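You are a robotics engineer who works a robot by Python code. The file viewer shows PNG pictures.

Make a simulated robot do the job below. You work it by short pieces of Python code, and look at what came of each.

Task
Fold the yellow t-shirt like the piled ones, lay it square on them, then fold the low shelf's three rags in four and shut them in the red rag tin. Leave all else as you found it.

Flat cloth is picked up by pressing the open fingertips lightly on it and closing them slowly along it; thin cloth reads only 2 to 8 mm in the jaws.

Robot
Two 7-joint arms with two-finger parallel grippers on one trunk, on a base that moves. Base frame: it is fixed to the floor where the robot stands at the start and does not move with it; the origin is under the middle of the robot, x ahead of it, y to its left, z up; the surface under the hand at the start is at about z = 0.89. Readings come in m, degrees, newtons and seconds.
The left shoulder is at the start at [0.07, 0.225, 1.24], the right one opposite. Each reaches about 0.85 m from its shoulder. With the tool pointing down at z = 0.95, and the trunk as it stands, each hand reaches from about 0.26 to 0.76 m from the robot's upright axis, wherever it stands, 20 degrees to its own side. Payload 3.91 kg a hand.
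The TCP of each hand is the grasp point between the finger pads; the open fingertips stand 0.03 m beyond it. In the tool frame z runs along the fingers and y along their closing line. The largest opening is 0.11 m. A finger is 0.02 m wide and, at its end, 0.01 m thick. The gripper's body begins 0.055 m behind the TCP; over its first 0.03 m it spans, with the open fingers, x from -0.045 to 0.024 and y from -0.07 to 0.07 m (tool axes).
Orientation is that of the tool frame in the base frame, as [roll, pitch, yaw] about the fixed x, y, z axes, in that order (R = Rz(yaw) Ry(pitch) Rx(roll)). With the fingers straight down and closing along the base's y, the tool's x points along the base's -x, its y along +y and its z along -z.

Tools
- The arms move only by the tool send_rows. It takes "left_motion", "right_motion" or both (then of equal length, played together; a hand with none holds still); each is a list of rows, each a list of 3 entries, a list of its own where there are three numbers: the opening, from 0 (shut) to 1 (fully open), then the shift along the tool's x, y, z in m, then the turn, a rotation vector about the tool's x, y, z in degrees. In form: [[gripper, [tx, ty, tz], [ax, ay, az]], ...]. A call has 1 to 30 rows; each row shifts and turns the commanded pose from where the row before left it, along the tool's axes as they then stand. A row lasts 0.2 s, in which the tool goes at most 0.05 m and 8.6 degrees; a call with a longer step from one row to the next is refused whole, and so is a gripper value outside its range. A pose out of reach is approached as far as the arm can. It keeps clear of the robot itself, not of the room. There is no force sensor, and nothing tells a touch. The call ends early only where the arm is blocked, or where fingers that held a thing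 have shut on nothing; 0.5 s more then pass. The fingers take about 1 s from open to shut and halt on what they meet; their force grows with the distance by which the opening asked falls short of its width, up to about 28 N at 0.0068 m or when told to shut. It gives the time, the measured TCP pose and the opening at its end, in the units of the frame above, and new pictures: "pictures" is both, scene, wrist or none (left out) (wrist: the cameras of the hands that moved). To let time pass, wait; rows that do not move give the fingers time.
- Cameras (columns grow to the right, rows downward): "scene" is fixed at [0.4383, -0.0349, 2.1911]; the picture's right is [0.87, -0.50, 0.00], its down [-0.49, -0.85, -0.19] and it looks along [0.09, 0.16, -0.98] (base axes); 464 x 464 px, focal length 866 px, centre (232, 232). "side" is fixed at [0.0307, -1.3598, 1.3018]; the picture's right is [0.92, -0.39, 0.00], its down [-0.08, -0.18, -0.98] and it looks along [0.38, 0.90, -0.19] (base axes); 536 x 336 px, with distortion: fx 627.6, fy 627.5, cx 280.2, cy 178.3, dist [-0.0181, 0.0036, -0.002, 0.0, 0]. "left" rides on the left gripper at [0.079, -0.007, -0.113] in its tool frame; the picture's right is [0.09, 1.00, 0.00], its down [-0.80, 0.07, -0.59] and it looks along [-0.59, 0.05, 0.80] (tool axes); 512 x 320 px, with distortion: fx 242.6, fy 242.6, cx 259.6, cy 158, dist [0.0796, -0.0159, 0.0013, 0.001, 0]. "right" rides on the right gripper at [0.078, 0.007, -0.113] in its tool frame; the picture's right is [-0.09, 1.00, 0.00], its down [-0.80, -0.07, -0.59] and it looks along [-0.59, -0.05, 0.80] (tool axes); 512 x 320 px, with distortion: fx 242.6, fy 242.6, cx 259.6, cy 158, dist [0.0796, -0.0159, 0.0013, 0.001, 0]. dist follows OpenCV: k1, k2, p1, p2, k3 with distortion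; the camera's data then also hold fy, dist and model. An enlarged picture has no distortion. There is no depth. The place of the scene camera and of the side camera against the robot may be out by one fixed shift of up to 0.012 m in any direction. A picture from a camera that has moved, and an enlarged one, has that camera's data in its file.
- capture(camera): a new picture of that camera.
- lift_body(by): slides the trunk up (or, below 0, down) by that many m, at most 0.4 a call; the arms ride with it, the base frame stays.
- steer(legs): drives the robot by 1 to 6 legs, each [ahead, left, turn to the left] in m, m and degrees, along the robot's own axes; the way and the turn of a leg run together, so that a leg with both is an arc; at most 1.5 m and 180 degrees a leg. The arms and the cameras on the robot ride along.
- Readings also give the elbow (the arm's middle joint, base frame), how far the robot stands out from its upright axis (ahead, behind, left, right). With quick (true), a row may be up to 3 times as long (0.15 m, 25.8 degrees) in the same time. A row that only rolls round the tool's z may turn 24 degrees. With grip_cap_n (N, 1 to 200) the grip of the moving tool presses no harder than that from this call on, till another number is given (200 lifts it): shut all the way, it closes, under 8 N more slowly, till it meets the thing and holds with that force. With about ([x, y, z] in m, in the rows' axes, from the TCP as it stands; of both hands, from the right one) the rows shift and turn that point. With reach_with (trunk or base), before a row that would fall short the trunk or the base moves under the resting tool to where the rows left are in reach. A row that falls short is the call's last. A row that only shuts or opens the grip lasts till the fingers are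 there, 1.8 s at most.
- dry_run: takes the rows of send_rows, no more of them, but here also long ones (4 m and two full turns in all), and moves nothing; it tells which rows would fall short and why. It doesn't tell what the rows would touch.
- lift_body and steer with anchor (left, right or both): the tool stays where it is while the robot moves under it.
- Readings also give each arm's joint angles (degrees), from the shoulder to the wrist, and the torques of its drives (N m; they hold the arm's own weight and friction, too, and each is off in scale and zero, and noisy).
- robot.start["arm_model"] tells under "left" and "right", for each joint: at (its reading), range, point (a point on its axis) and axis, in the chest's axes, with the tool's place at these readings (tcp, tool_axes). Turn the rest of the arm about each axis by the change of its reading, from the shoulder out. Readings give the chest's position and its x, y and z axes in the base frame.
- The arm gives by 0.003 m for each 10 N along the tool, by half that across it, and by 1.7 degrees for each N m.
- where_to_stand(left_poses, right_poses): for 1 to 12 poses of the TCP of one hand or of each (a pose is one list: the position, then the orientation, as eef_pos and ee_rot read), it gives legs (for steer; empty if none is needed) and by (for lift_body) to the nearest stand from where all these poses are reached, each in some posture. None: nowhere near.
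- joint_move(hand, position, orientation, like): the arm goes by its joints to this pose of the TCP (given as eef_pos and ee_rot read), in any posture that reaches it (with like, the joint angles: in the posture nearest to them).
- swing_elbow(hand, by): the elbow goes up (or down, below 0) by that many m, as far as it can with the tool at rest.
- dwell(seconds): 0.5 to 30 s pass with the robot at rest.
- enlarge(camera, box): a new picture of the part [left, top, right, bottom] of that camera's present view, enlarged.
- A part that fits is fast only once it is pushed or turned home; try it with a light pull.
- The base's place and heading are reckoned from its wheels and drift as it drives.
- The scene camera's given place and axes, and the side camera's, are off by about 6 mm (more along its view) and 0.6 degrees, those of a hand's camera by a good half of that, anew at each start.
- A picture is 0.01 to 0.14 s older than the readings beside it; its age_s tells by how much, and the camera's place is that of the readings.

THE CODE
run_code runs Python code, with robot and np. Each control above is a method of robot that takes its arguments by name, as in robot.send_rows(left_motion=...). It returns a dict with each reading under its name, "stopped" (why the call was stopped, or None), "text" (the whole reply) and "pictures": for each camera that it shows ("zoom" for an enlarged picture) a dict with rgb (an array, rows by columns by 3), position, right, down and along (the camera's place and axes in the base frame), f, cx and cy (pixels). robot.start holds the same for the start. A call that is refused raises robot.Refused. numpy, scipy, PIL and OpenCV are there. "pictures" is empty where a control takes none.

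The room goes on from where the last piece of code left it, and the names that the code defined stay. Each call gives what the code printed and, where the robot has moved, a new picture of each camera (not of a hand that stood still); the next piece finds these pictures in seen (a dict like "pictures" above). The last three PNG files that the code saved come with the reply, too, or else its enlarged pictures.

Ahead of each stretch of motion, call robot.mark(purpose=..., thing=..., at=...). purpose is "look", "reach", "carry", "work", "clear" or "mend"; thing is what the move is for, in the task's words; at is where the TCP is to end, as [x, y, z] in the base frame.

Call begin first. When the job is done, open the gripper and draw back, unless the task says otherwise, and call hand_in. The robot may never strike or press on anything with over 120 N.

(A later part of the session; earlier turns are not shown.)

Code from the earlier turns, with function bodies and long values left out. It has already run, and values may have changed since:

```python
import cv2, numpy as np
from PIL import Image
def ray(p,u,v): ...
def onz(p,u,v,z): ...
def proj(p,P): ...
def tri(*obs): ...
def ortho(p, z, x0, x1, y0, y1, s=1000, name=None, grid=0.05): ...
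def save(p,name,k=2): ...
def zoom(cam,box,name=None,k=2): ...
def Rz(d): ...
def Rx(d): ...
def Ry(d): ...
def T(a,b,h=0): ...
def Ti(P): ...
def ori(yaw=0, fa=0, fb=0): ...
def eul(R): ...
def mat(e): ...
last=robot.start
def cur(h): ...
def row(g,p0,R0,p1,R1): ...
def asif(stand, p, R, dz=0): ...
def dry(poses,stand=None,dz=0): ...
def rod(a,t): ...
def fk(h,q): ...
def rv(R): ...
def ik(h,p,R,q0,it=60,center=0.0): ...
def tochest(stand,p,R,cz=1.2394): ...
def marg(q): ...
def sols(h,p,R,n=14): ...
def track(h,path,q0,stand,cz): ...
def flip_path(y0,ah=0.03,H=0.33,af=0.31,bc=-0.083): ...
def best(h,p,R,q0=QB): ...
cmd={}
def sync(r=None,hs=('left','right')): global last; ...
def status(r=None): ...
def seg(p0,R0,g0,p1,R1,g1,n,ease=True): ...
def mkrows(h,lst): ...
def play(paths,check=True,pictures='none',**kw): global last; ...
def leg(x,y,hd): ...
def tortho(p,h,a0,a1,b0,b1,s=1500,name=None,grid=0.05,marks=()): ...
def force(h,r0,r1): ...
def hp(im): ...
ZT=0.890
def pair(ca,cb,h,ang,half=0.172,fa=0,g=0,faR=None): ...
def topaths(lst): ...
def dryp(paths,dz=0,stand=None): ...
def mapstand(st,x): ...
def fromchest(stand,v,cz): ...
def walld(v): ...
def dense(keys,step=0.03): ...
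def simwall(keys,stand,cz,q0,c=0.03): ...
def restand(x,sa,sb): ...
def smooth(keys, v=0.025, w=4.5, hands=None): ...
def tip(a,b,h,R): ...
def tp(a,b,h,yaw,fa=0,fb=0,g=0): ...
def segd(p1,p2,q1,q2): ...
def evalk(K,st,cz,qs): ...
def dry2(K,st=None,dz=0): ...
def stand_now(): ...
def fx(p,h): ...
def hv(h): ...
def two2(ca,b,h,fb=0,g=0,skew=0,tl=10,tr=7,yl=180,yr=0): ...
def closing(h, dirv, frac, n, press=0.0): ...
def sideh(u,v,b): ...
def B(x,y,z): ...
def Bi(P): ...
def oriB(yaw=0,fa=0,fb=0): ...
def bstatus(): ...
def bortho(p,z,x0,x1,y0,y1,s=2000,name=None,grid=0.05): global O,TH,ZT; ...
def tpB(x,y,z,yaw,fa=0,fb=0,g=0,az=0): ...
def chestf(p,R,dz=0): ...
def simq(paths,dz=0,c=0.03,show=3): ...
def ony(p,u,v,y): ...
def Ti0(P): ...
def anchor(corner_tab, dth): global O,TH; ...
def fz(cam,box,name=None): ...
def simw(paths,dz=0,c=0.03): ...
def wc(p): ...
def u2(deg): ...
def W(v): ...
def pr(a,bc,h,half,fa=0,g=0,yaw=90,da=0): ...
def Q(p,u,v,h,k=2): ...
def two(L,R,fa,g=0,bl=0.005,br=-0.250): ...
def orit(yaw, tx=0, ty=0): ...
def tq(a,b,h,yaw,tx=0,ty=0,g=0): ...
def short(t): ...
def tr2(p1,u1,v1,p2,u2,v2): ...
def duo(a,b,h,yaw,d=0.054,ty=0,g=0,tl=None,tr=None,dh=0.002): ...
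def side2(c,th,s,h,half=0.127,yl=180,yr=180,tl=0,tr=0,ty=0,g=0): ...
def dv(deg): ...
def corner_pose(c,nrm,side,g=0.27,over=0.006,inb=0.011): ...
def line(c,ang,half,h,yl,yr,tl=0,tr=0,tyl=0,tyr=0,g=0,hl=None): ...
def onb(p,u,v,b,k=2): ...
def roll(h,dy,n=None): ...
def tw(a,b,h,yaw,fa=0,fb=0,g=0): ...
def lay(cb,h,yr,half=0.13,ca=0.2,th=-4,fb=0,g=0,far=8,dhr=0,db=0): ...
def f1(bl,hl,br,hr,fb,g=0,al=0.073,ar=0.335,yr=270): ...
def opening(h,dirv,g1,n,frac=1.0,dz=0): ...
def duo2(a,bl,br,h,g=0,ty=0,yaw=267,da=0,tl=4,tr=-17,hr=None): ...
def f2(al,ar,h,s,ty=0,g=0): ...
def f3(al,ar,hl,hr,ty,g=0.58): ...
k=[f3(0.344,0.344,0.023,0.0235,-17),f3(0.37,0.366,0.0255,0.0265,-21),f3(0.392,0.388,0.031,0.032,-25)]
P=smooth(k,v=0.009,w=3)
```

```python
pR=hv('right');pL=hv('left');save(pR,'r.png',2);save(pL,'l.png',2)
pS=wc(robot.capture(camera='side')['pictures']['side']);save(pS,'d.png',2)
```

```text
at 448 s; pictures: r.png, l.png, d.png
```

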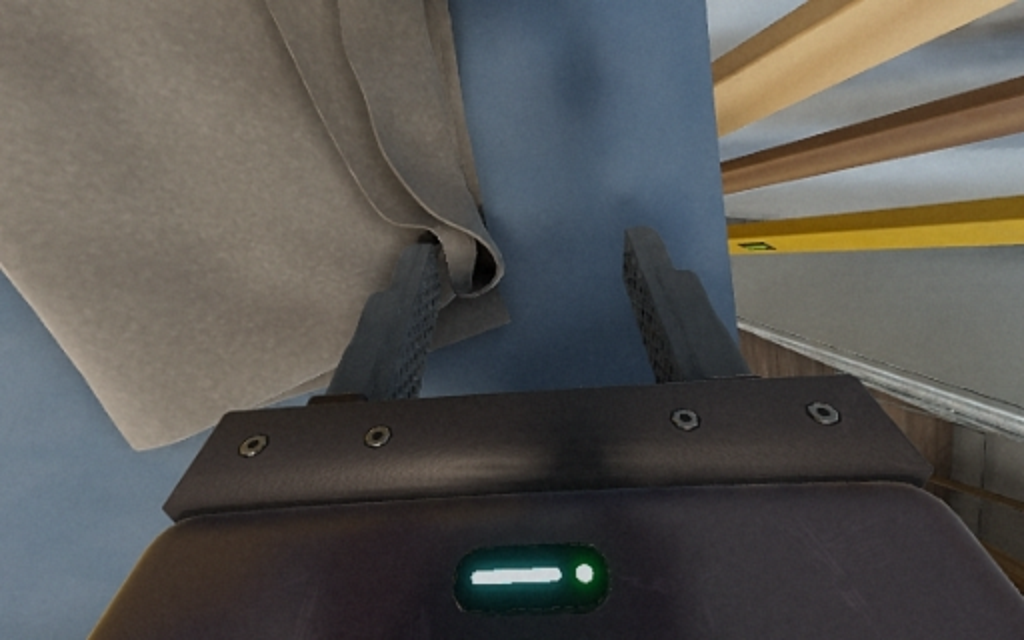

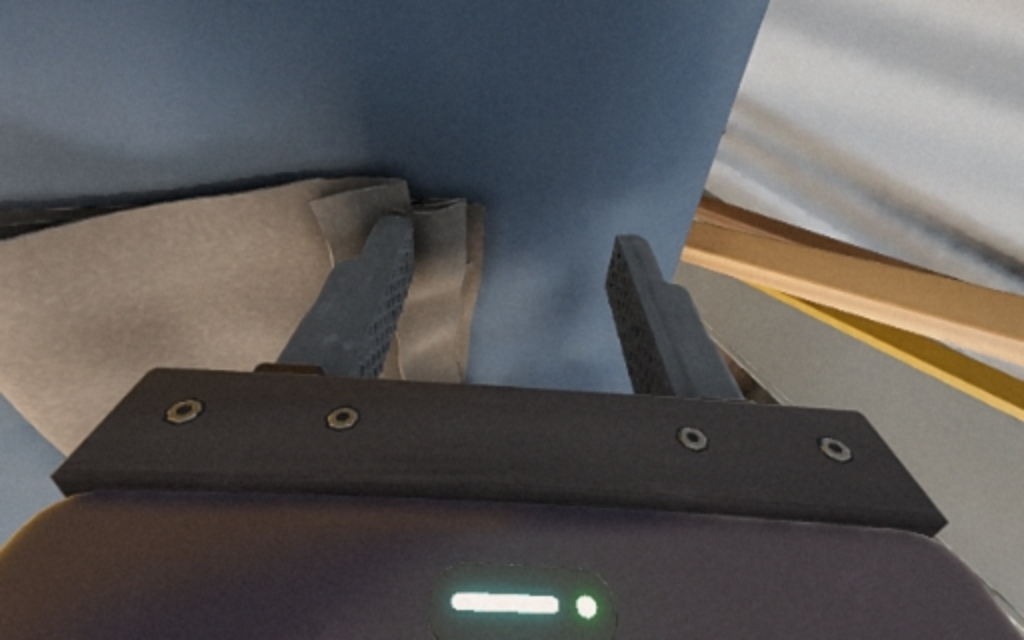

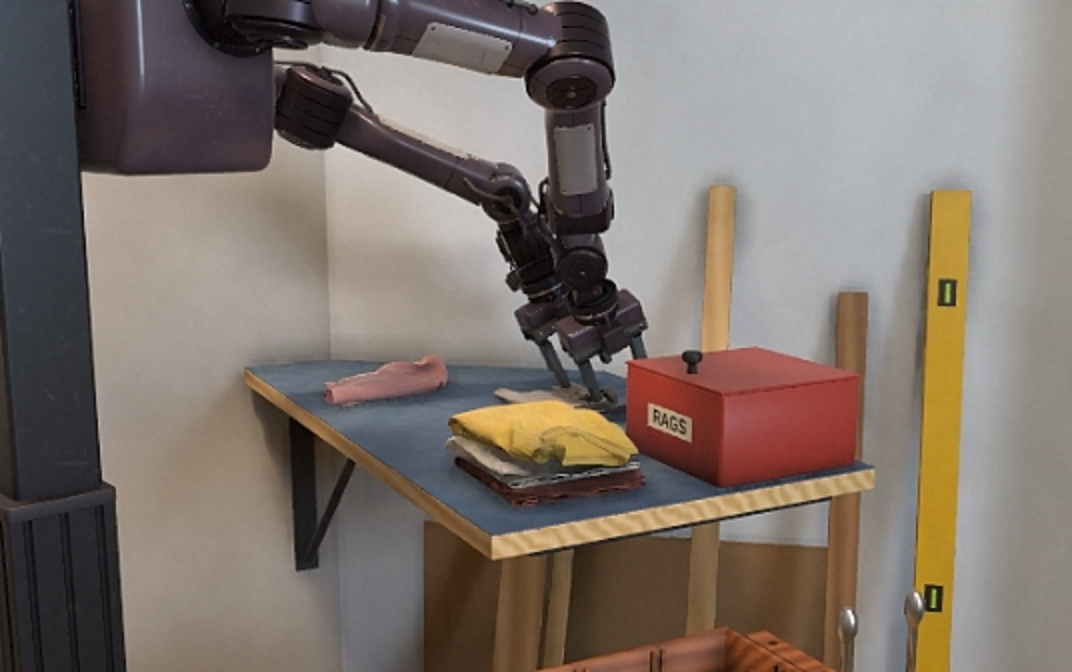

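```python
def onwall(p,u,v):
    o,d=ray(p,u/2,v/2);o_=Ti(o);d_=Ti(o+d)-o_;t=(0.373+0.858*0.147-o_[1]-0.858*o_[0])/(d_[1]+0.858*d_[0]);return np.round(o_+d_*t,3)
print(onwall(pS,722,186),onwall(pS,853,293),onwall(pS,950,192))
HG=np.array([0.489,0.108]);KN=np.array([0.321,0.1295])
def knob(th):
    r=KN-HG;c,s=np.cos(np.radians(th)),np.sin(np.radians(th));return HG+np.array([c*r[0]+s*r[1],-s*r[0]+c*r[1]])
for th in (0,30,60,90,100,110):print(th,knob(th).round(3))
for sa in (-0.22,-0.20,-0.18):
  for yaw in (180,):
    K=[{'right':tp(0.3,-0.3,0.2,230)}]+[{'right':tp(knob(t)[0],-0.431,knob(t)[1]-0.009,yaw,0,0)} for t in (0,30,60,80,95,105,115)]
    print(sa,short(dry2(K,(sa,-0.205,15.6))))
```

```text
[ 0.641 -0.051  0.298] [ 0.793 -0.182  0.141] [ 0.894 -0.268  0.294]
0 [0.321 0.13 ]
30 [0.354 0.211]
60 [0.424 0.264]
90 [0.51  0.276]
100 [0.539 0.27 ]
110 [0.567 0.259]
-0.22 right hand would fall short: row 6, 7, 8 (row 6: joint 3 at its end 0.01 0.0; no clear posture reaches the last pose from here; it does with the base 0.1 m ahead and 0.0 
-0.2 right hand would fall short: row 7, 8 (row 7: joint 3 at its end 0.018 0.0; another posture of the arm reaches the last pose)
-0.18 right hand would fall short: row 8 (row 8: joint 3 at its end 0.025 0.0; another posture of the arm reaches the last pose)
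at 448 s; pictures: scene, side
```

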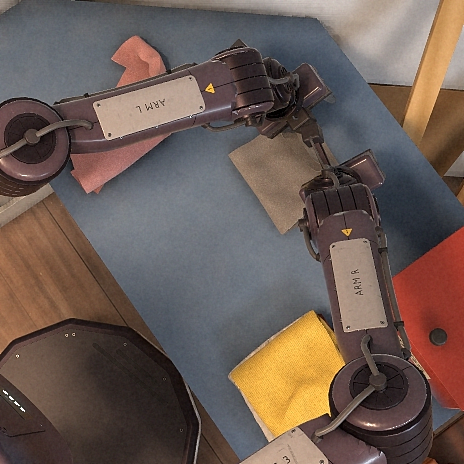

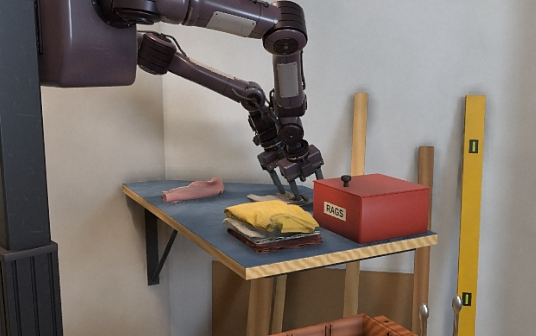

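```python
robot.mark(purpose='clear',thing='grey rag',at=list(T(0.35,-0.16,0.085)))
k=[f3(0.388,0.384,0.05,0.05,-24,0.5),f3(0.35,0.35,0.062,0.062,-16,0.2)]
ok=play(smooth(k,v=0.016,w=4));status()
robot.mark(purpose='reach',thing='grey rag and red rag tin',at=list(cmd['right'][0]))
tg=T(-0.18,-0.203);lg=leg(tg[0],tg[1],18.8);print(lg)
r=robot.steer(legs=[lg],anchor='both');sync(r);status();print(stand_now())
pl1=fz('left',[130,30,380,190],'l.png');pr1=fz('right',[110,0,380,190],'r.png');zoom('side',[220,160,330,225],'d.png');
```

```text
t 449.4 stopped None base [0.1013, 0.0625, 18.8] chest z 1.4149
  left tab [ 0.342 -0.052  0.092] rot [163.9, 4.1, 89.2] gap 0.0218 lag [-0.1 -0.6  1.1] q [  77   -3 -109   38  -52    2   27] elb [0.385, 0.358, 1.342]
  right tab [ 0.34  -0.168  0.091] rot [163.9, -16.8, 89.4] gap 0.0215 lag [-1.2  0.7  1.1] q [  85   27 -120   76  -36   -7 -108] elb [0.5421, -0.154, 1.382]
[0.10250432609851144, -0.02151128773842848, 0.0]
t 451.9 stopped None base [0.215, 0.0771, 19.2] chest z 1.4166
  left tab [ 0.343 -0.054  0.091] rot [163.9, 4.1, 89.0] gap 0.0218 lag [0. 0. 0.] q [  77   16 -106   78  -53  -16   39] elb [0.455, 0.464, 1.345]
  right tab [ 0.343 -0.17   0.09 ] rot [163.9, -16.8, 89.3] gap 0.0215 lag [0. 0. 0.] q [  86   34 -122   99  -37  -22 -100] elb [0.643, -0.178, 1.387]
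(np.float64(-0.1701754326123366), np.float64(-0.20161624783409848), 16.0)
at 452 s; pictures: scene, right, left, side, l.png, r.png, d.png
```

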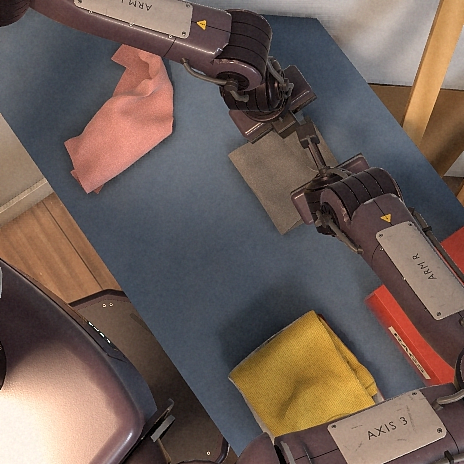

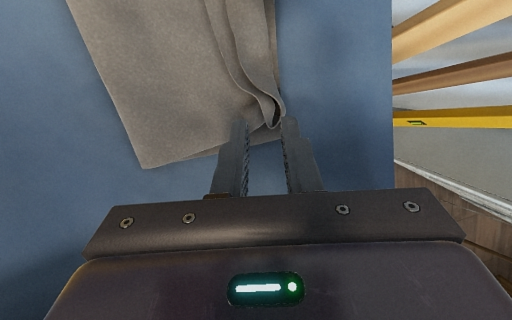

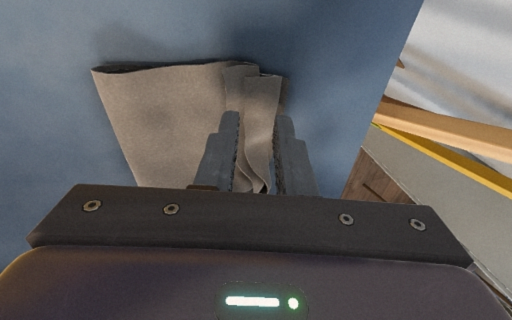

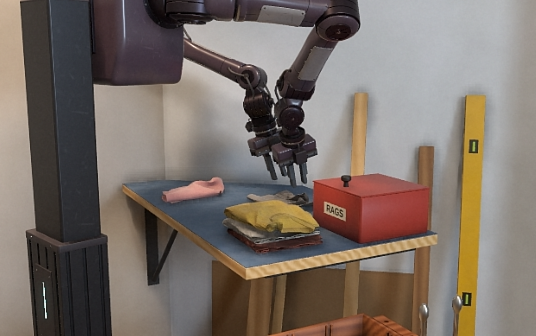

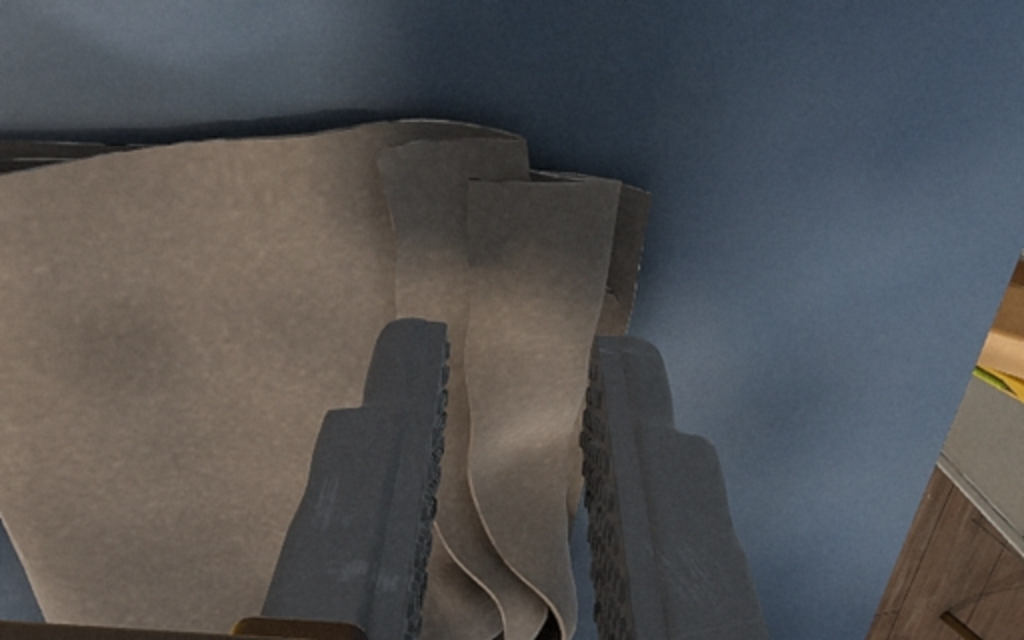

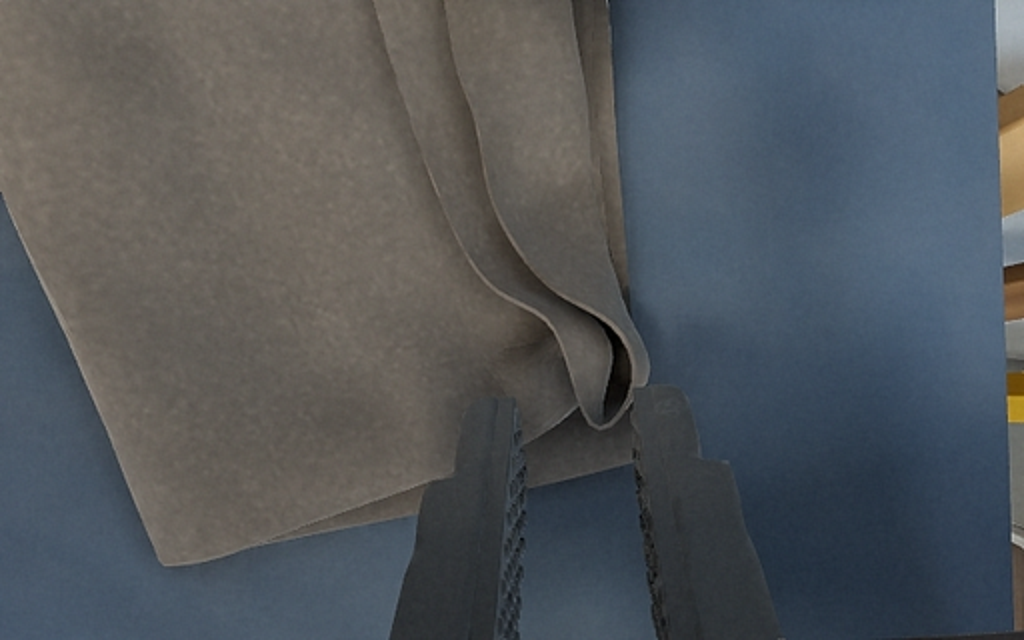

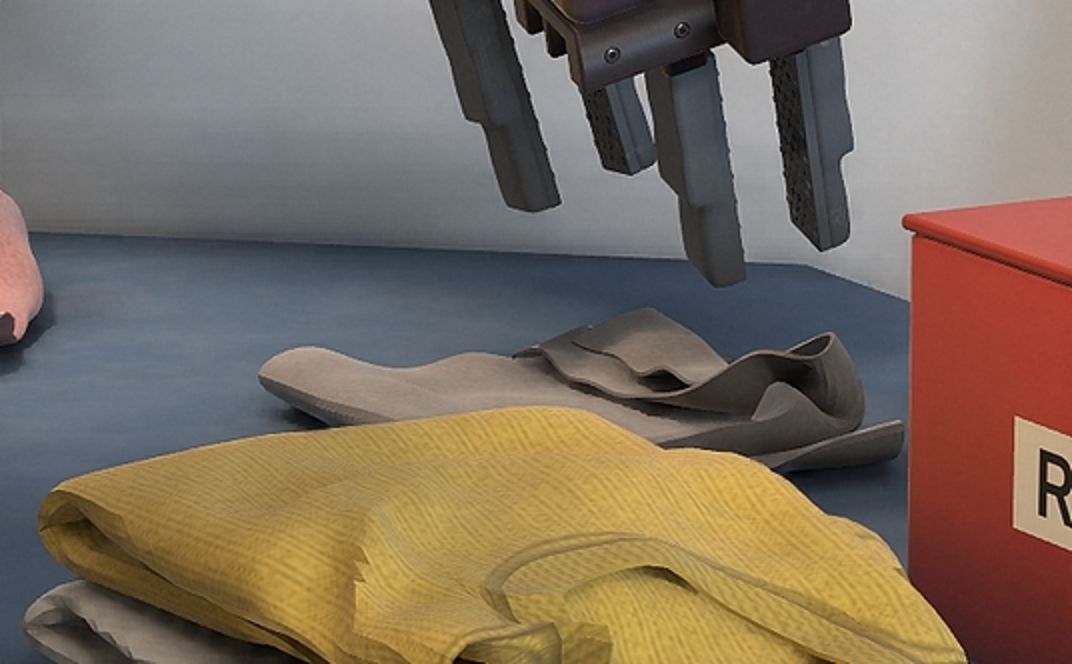

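```python
pL=hv('left');pR=hv('right')
a=tortho(pL,0.012,0.20,0.42,-0.22,0.0,2600,grid=0.02);b=tortho(pR,0.012,0.20,0.42,-0.22,0.0,2600,grid=0.02)
Image.fromarray(np.hstack([a,b])).save('o.png')
print('table far edge',Q(pR,785,100,0),Q(pR,790,350,0),Q(pL,820,60,0))
```

```text
table far edge [ 0.501 -0.139  0.   ] [ 0.499 -0.27   0.   ] [ 0.503 -0.022  0.   ]
at 452 s; pictures: o.png
```

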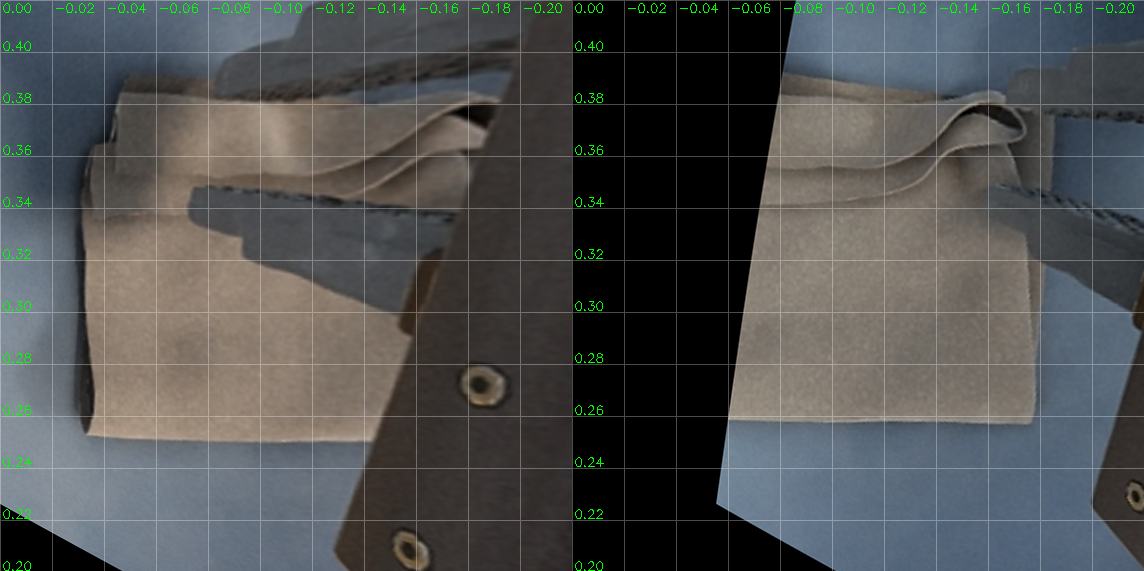

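```python
def nearfix(a,b,h,yaw,tx,ty,g,dirv):
    R=orit(yaw,tx,ty);y=R[:,1]*np.sign(R[:,1]@dirv)
    return (tip(a,b,h,R)+y*g*0.055,R,g)
A0=dv(0)
def both(g,dh=0):return {'left':nearfix(0.327,-0.056,0.0045+dh,268,4,-3,g,A0),'right':nearfix(0.334,-0.158,0.0075+dh,268,-18,-9,g,A0)}
robot.mark(purpose='mend',thing='grey rag hem',at=list(both(0.13)['right'][0]))
ok=play(smooth([both(0.13,0.025),both(0.13)],v=0.013,w=4));status()
pl1=fz('left',[170,40,380,180],'l0.png');pr1=fz('right',[170,40,380,180],'r0.png')
```

```text
t 454.3 stopped None base [0.2146, 0.0771, 19.2] chest z 1.4167
  left tab [ 0.332 -0.054  0.036] rot [176.8, 3.9, 91.2] gap 0.0144 lag [-0.6  0.   1.4] q [  72    5 -107   56  -59   -4   35] elb [0.472, 0.408, 1.317]
  right tab [ 0.336 -0.167  0.037] rot [170.9, -17.9, 91.1] gap 0.0144 lag [0.2 0.7 0.6] q [  79   31 -123   88  -31  -12 -107] elb [0.64, -0.164, 1.357]
at 454 s; pictures: scene, right, left, side, l0.png, r0.png
```

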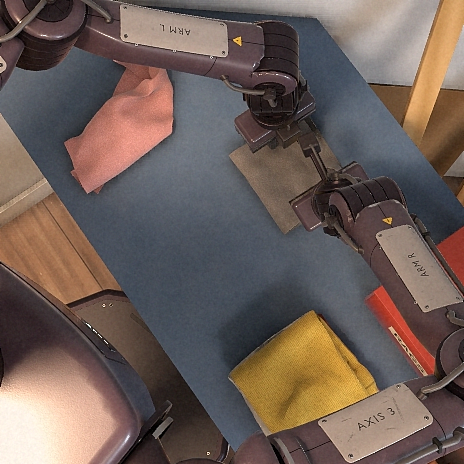

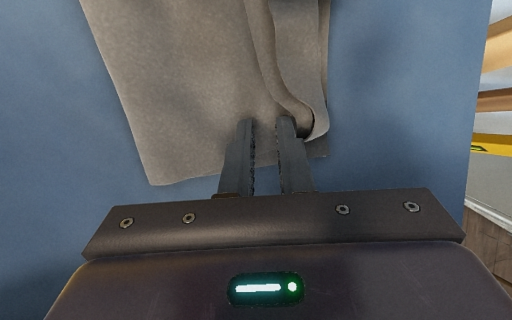

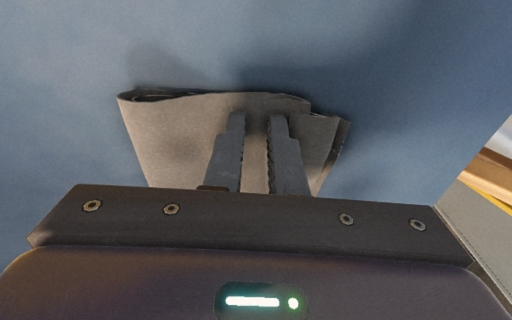

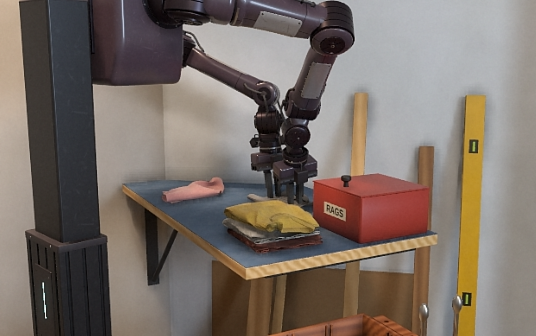

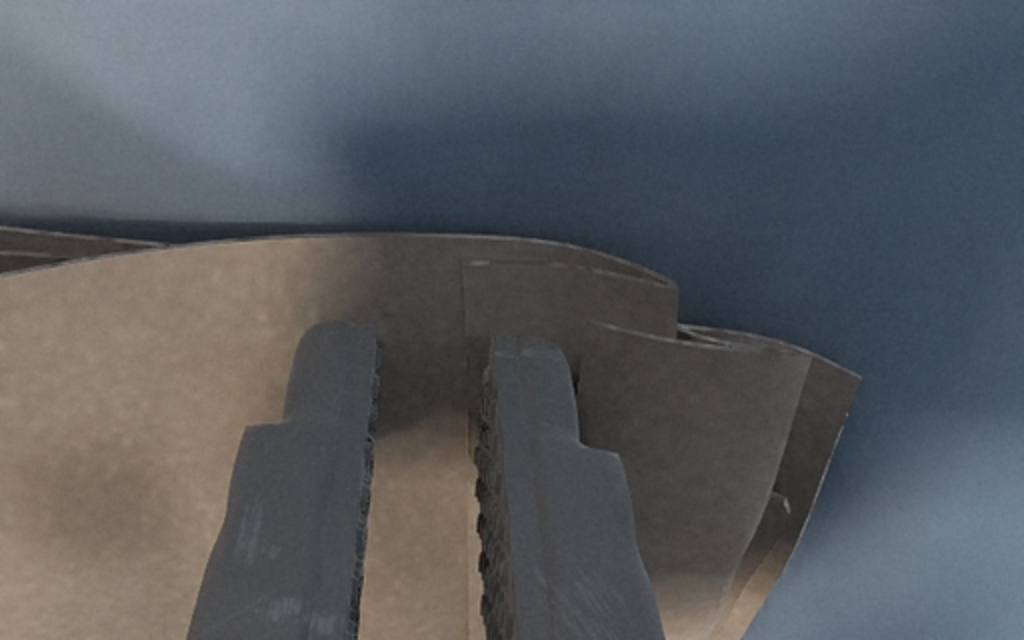

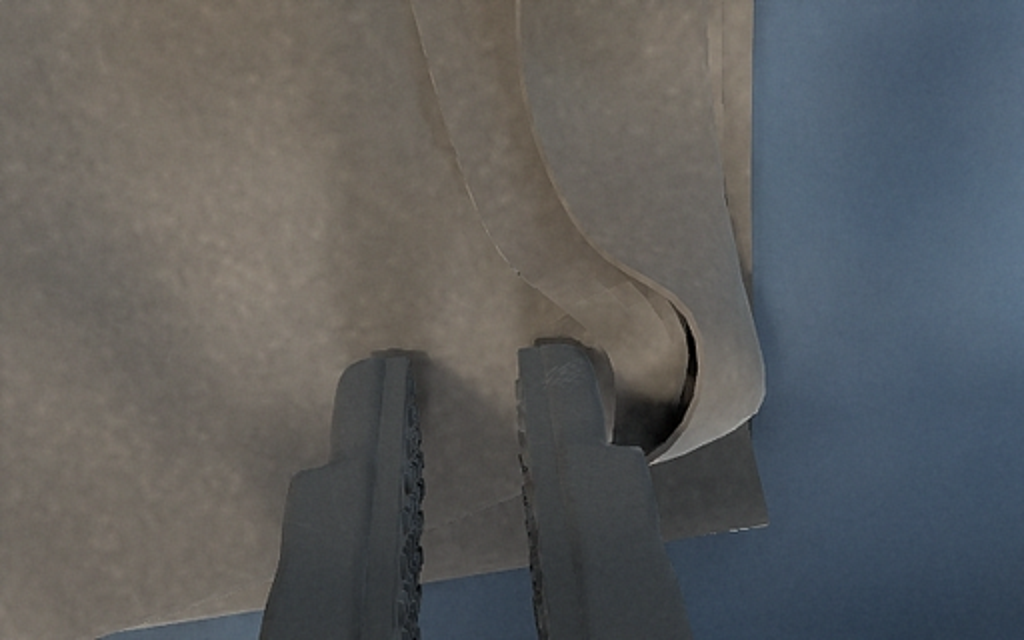

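```python
ks=[both(0.13,-0.001)]+[both(x,-0.0012) for x in np.linspace(0.13,0.66,11)[1:]]
ok=play({h:[x[h] for x in ks] for h in ('left','right')});status()
pl1=fz('left',[170,40,400,190],'l.png');pr1=fz('right',[150,0,400,180],'r.png')
```

```text
t 457.1 stopped None base [0.2146, 0.0771, 19.2] chest z 1.4166
  left tab [ 0.361 -0.056  0.037] rot [177.5, 4.0, 91.2] gap 0.0729 lag [-1.  -0.7  1.9] q [  71   -2 -108   42  -60    2   30] elb [0.482, 0.371, 1.316]
  right tab [ 0.364 -0.169  0.041] rot [171.2, -18.0, 91.0] gap 0.0729 lag [-0.7  1.2  1. ] q [  80   30 -122   83  -32   -8 -109] elb [0.641, -0.159, 1.359]
at 457 s; pictures: scene, right, left, side, l.png, r.png
```

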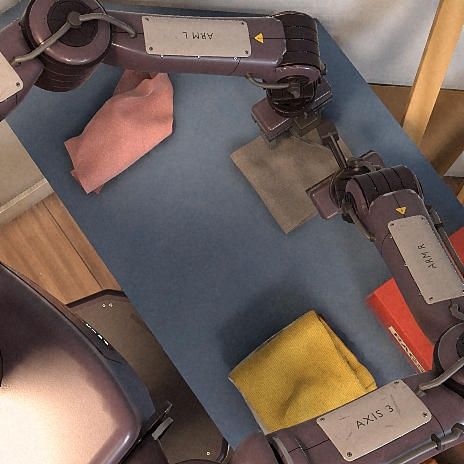

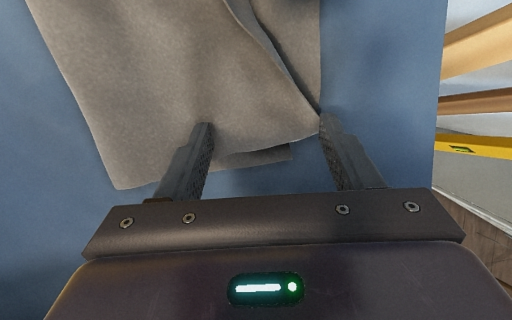

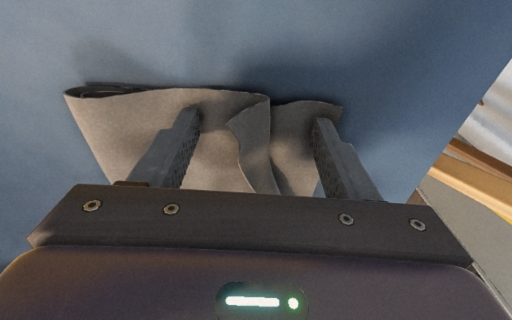

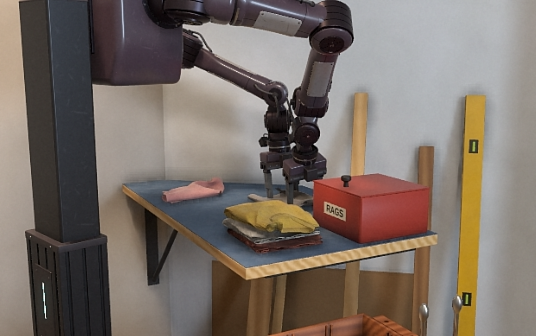

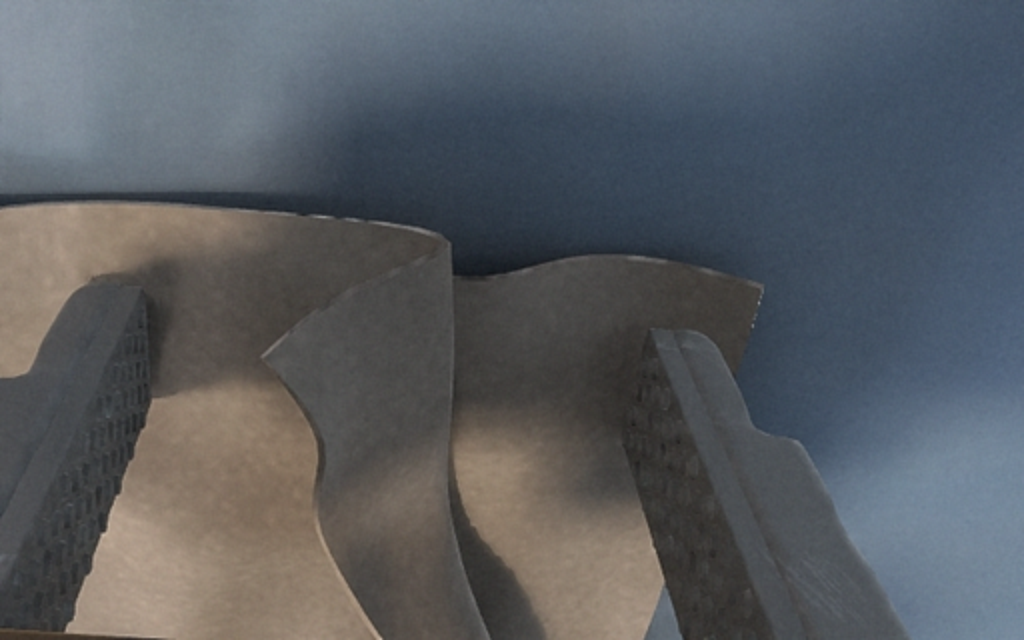

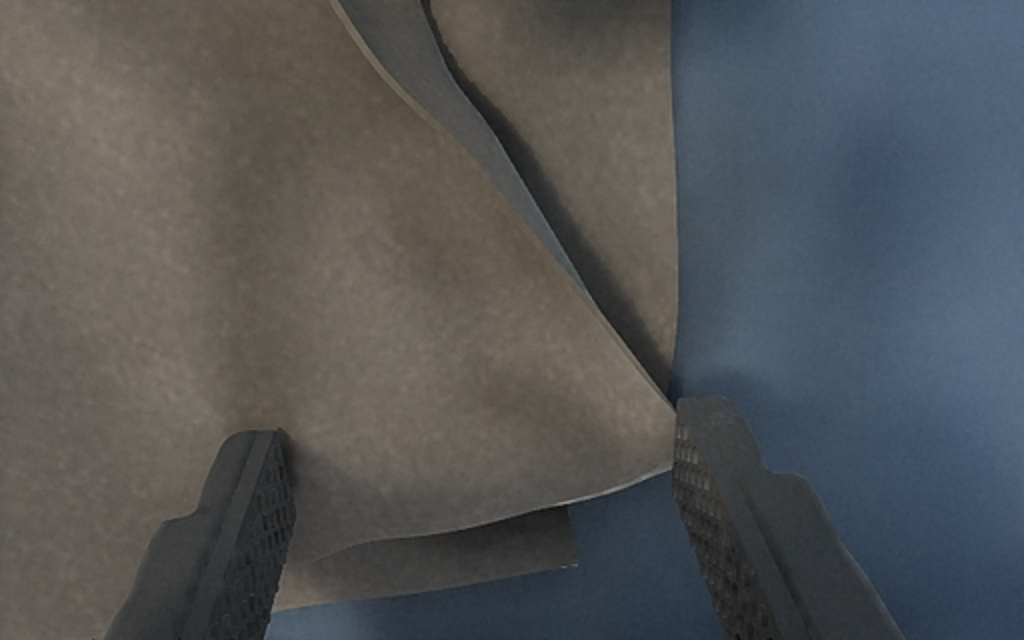

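```python
k=[{'left':nearfix(0.328,-0.056,0.013,268,4,-5,0.64,A0)},{'left':nearfix(0.365,-0.054,0.0135,268,4,-10,0.5,A0)},{'left':nearfix(0.402,-0.052,0.011,268,4,-14,0.4,A0)}]
P=smooth(k,v=0.009,w=3);simw(P)
ok=play(P);status()
pl1=fz('left',[110,40,360,190],'l.png');pr1=fz('right',[150,0,400,180],'r.png')
```

```text
left err 0.000 marg 20 elbow-wall 0.235 wrist-wall 0.155 cam-wall 0.088 [  71.   -3. -108.   37.  -50.   -1.   27.]
t 459.4 stopped None base [0.2146, 0.0771, 19.2] chest z 1.4166
  left tab [ 0.416 -0.05   0.046] rot [166.2, 4.1, 91.2] gap 0.0437 lag [-0.4 -0.2  0.7] q [  71   -2 -108   40  -51   -2   27] elb [0.482, 0.373, 1.316]
  right tab [ 0.364 -0.169  0.041] rot [171.2, -18.0, 91.0] gap 0.0729 lag [-0.5  1.1  1. ] q [  80   30 -122   83  -32   -8 -109] elb [0.642, -0.159, 1.359]
at 459 s; pictures: scene, left, side, l.png, r.png
```

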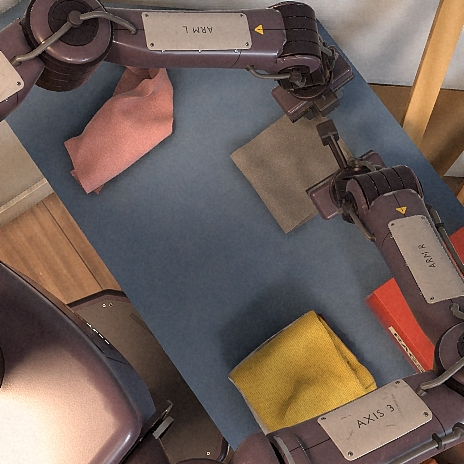

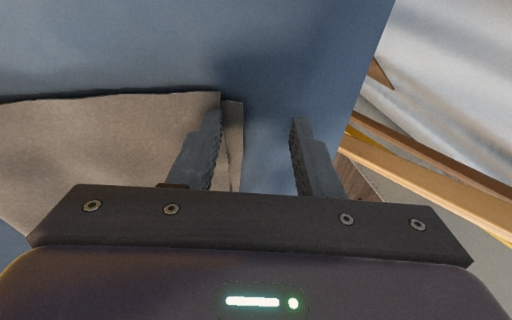

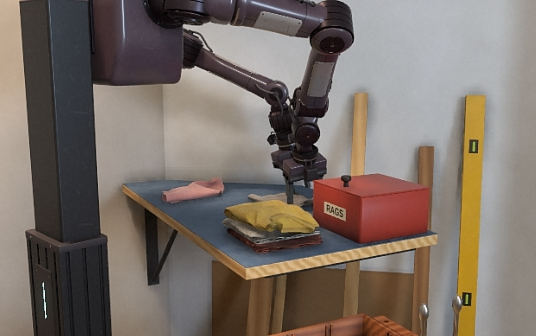

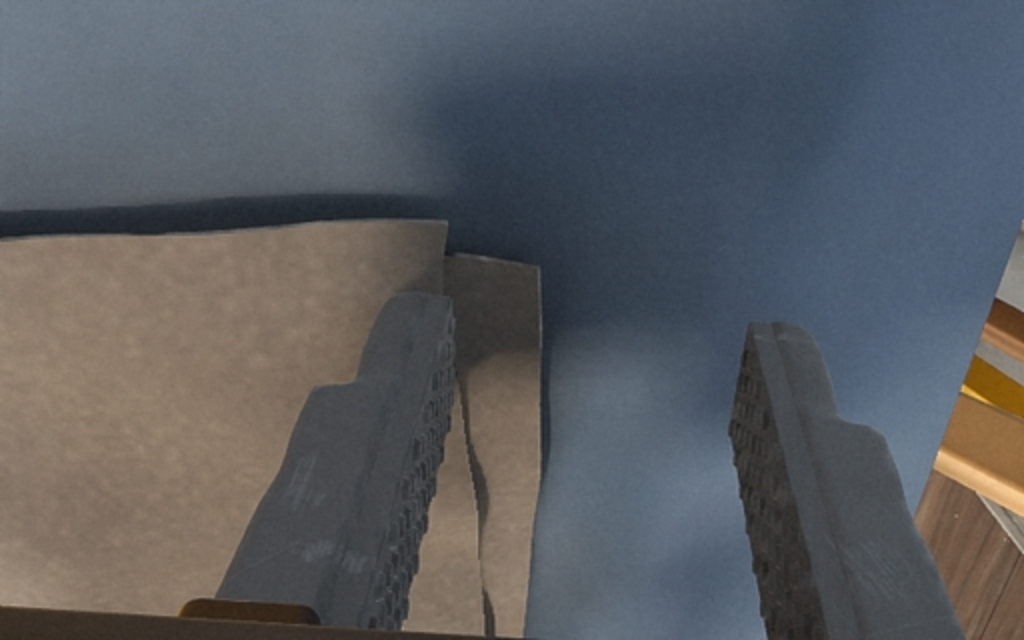

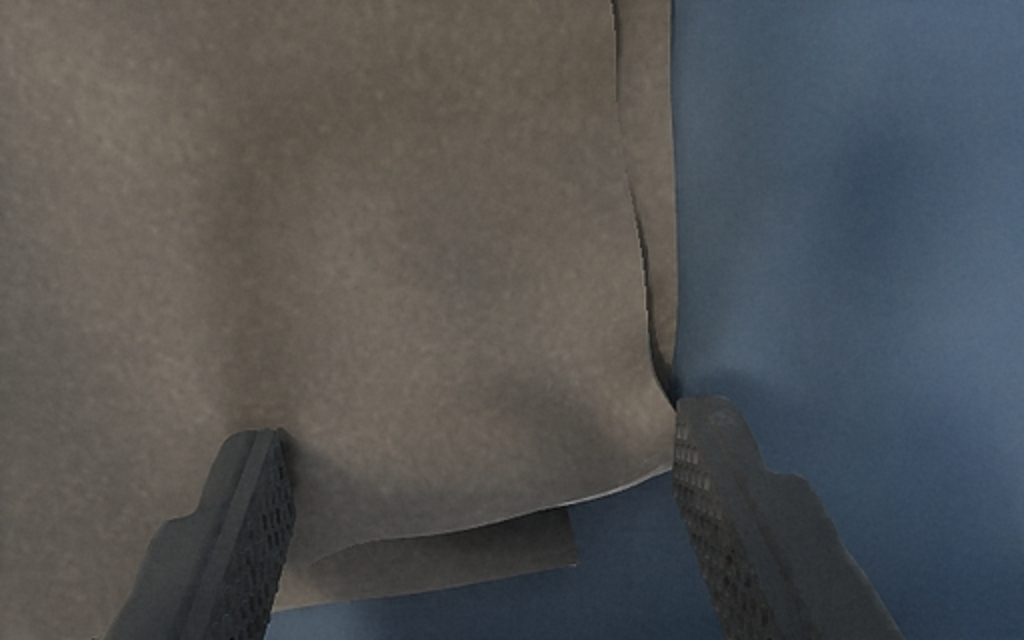

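```python
for tg in ((0.28,0.04,0.13,240),(0.22,0.08,0.13,200),(0.15,0.08,0.12,180),(0.1,0.08,0.01,180),(0.06,0.1,0.01,180),(0.22,0.19,0.01,180)):
    k=[{'left':tq(0.40,-0.04,0.06,268,4,-10,0.4)},{'left':tp(tg[0],tg[1],tg[2],tg[3],0,0,0.4)}]
    print(tg,end=' ');simw(smooth(k))
```

```text
(0.28, 0.04, 0.13, 240) left err 0.000 marg 15 elbow-wall 0.166 wrist-wall 0.155 cam-wall 0.075 [  92.   26. -112.   87.  -69.    3.   16.]
(0.22, 0.08, 0.13, 200) left err 0.000 marg 20 elbow-wall 0.123 wrist-wall 0.155 cam-wall 0.073 [  98.   37. -121.  102.  -63.    1.  -21.]
(0.15, 0.08, 0.12, 180) left err 0.000 marg 22 elbow-wall 0.097 wrist-wall 0.155 cam-wall 0.078 [  99.   45. -124.  116.  -62.   -6.  -37.]
(0.1, 0.08, 0.01, 180) left err 0.000 marg 18 elbow-wall 0.097 wrist-wall 0.155 cam-wall 0.081 [  82.   45. -128.  110.  -49.  -20.  -45.]
(0.06, 0.1, 0.01, 180) left err 0.000 marg 17 elbow-wall 0.076 wrist-wall 0.155 cam-wall 0.082 [  81.   53. -130.  116.  -47.  -24.  -51.]
(0.22, 0.19, 0.01, 180) left err 0.000 marg 18 elbow-wall 0.112 wrist-wall 0.094 cam-wall 0.032 [  85.   40. -128.   81.  -48.    2.  -62.]
at 459 s; pictures: none, as the robot has not moved
```

```python
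robot.mark(purpose='reach',thing='red rag tin lid knob',at=list(T(0.321,-0.431,0.195)))
k=[{'left':tq(0.42,-0.046,0.05,268,4,-13,0.4),'right':tq(0.37,-0.16,0.05,268,-17,-9,0.66)},
   {'left':tp(0.36,-0.01,0.10,255,6,0,0.4),'right':tp(0.355,-0.21,0.15,250,5,10,0.55)},
   {'left':tp(0.29,0.04,0.125,228,0,0,0.4),'right':tp(0.33,-0.35,0.185,208,0,3,0.45)},
   {'left':tp(0.25,0.07,0.13,205,0,0,0.4),'right':tp(0.321,-0.431,0.165,180,0,0,0.42)}]
P=smooth(k,v=0.028,w=7);simw(P)
ok=play(P);status()
pr1=fz('right',[170,30,380,180],'r.png');pR=hv('right');save(pR,'r0.png',2)
ps=fz('scene',[180,70,400,290],'s.png')
```

```text
left err 0.000 marg 17 elbow-wall 0.143 wrist-wall 0.150 cam-wall 0.068 [  98.   31. -121.   95.  -63.    4.  -17.]
right err 0.000 marg 10 elbow-wall 0.573 wrist-wall 0.292 cam-wall 0.239 [ 103.   70. -118.  109.  -73.   -1.  -37.]
t 464.1 stopped None base [0.2146, 0.0771, 19.2] chest z 1.4189
  left tab [0.251 0.071 0.159] rot [180.0, -0.2, 28.5] gap 0.0437 lag [ 0.4  0.7 -0.7] q [  95   32 -116   95  -66    1  -18] elb [0.408, 0.533, 1.432]
  right tab [ 0.321 -0.43   0.196] rot [-180.0, 0.0, 3.0] gap 0.048 lag [-0.3  1.1  0.5] q [  99   71 -114  109  -74   -2  -37] elb [0.546, -0.3431, 1.4289]
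at 464 s; pictures: scene, right, left, side, r.png, r0.png, s.png
```

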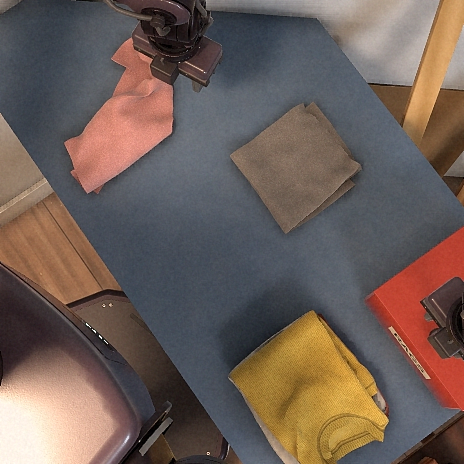

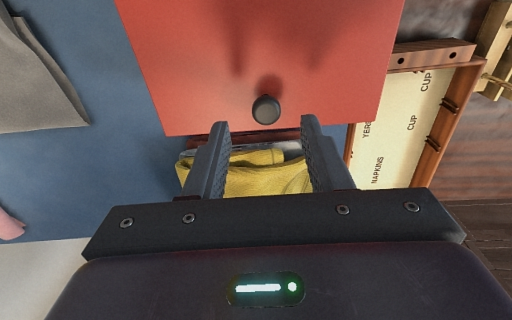

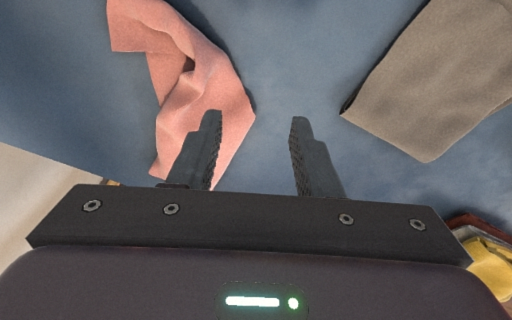

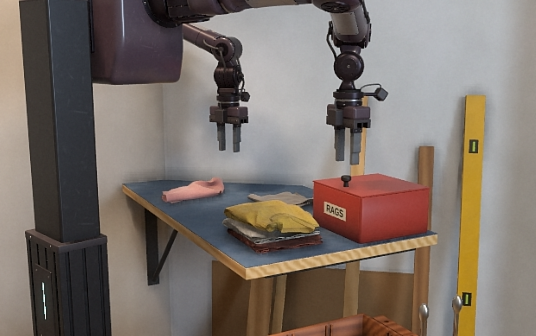

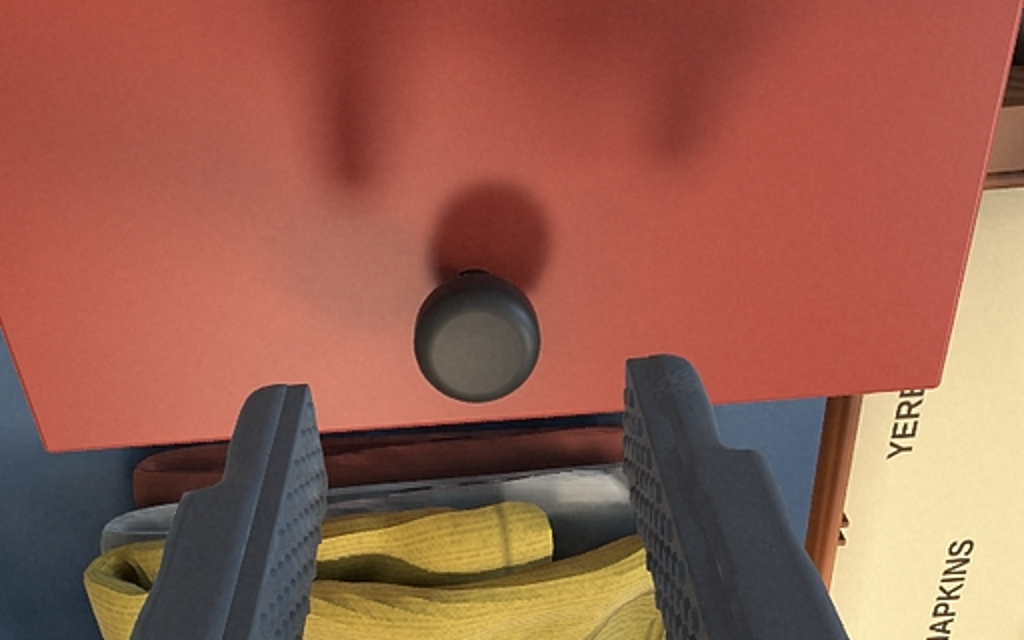

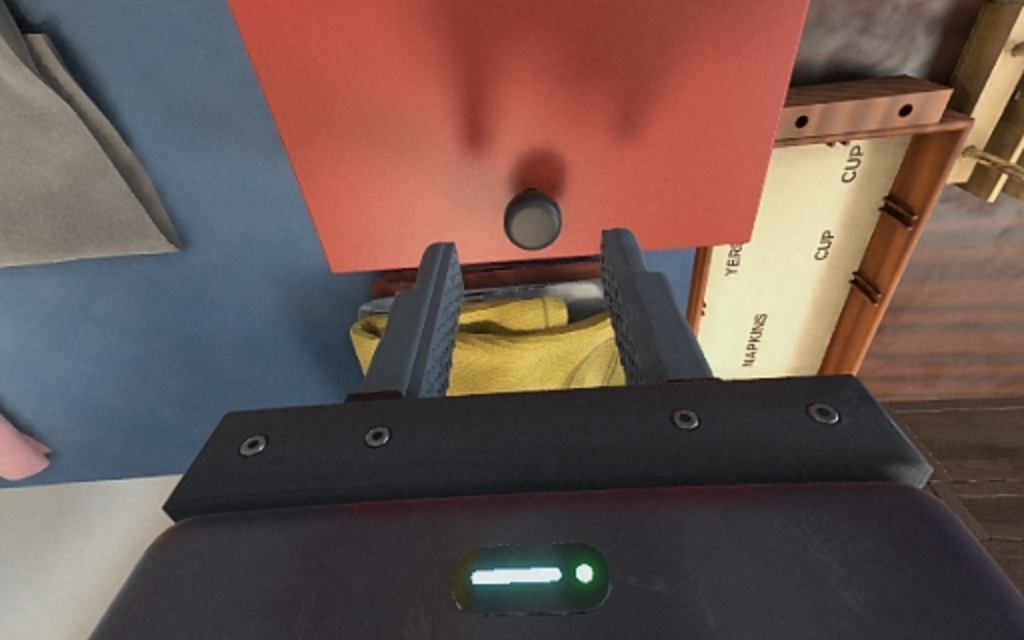

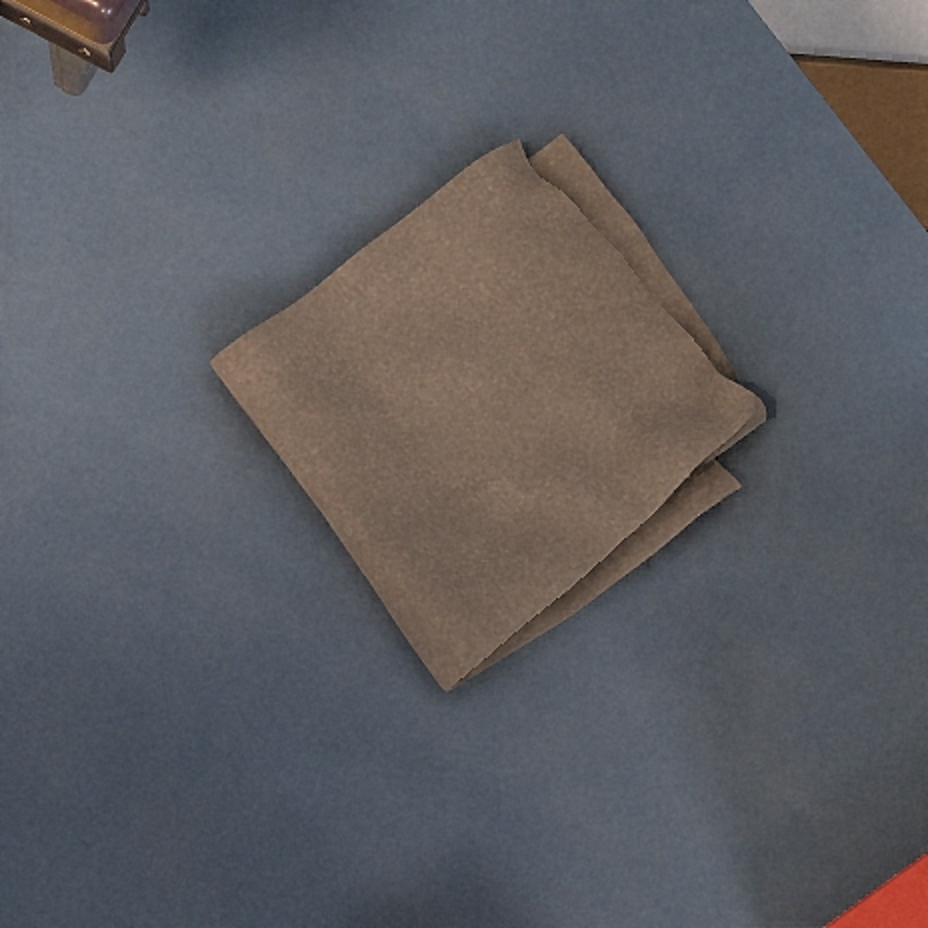

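```python
for h in (0.105,0.11,0.115):
    a,b=Q(pr1,48,452,h),Q(pr1,940,386,h);print(h,a,b,np.linalg.norm(a-b).round(4),'stem',Q(pr1,474,270,h),'sides',Q(pR,229,0,h),Q(pR,809,0,h))
for h in (0.131,0.136):print(h,'knob top',Q(pr1,476,353,h),'dia',np.linalg.norm(Ti(onz(pr1,414/2,340/2,ZT+h))-Ti(onz(pr1,540/2,334/2,ZT+h))).round(4))
pd_=fz('side',[320,135,380,195],'d.png')
```

```text
0.105 [ 0.289 -0.334  0.105] [ 0.288 -0.529  0.105] 0.195 stem [ 0.323 -0.432  0.105] sides [ 0.396 -0.335  0.105] [ 0.379 -0.529  0.105]
0.11 [ 0.292 -0.336  0.11 ] [ 0.291 -0.526  0.11 ] 0.19 stem [ 0.325 -0.432  0.11 ] sides [ 0.396 -0.337  0.11 ] [ 0.379 -0.527  0.11 ]
0.115 [ 0.295 -0.339  0.115] [ 0.294 -0.524  0.115] 0.185 stem [ 0.327 -0.432  0.115] sides [ 0.396 -0.34   0.115] [ 0.38  -0.524  0.115]
0.131 knob top [ 0.318 -0.431  0.131] dia 0.0227
0.136 knob top [ 0.32  -0.431  0.136] dia 0.0221
at 464 s; pictures: d.png
```

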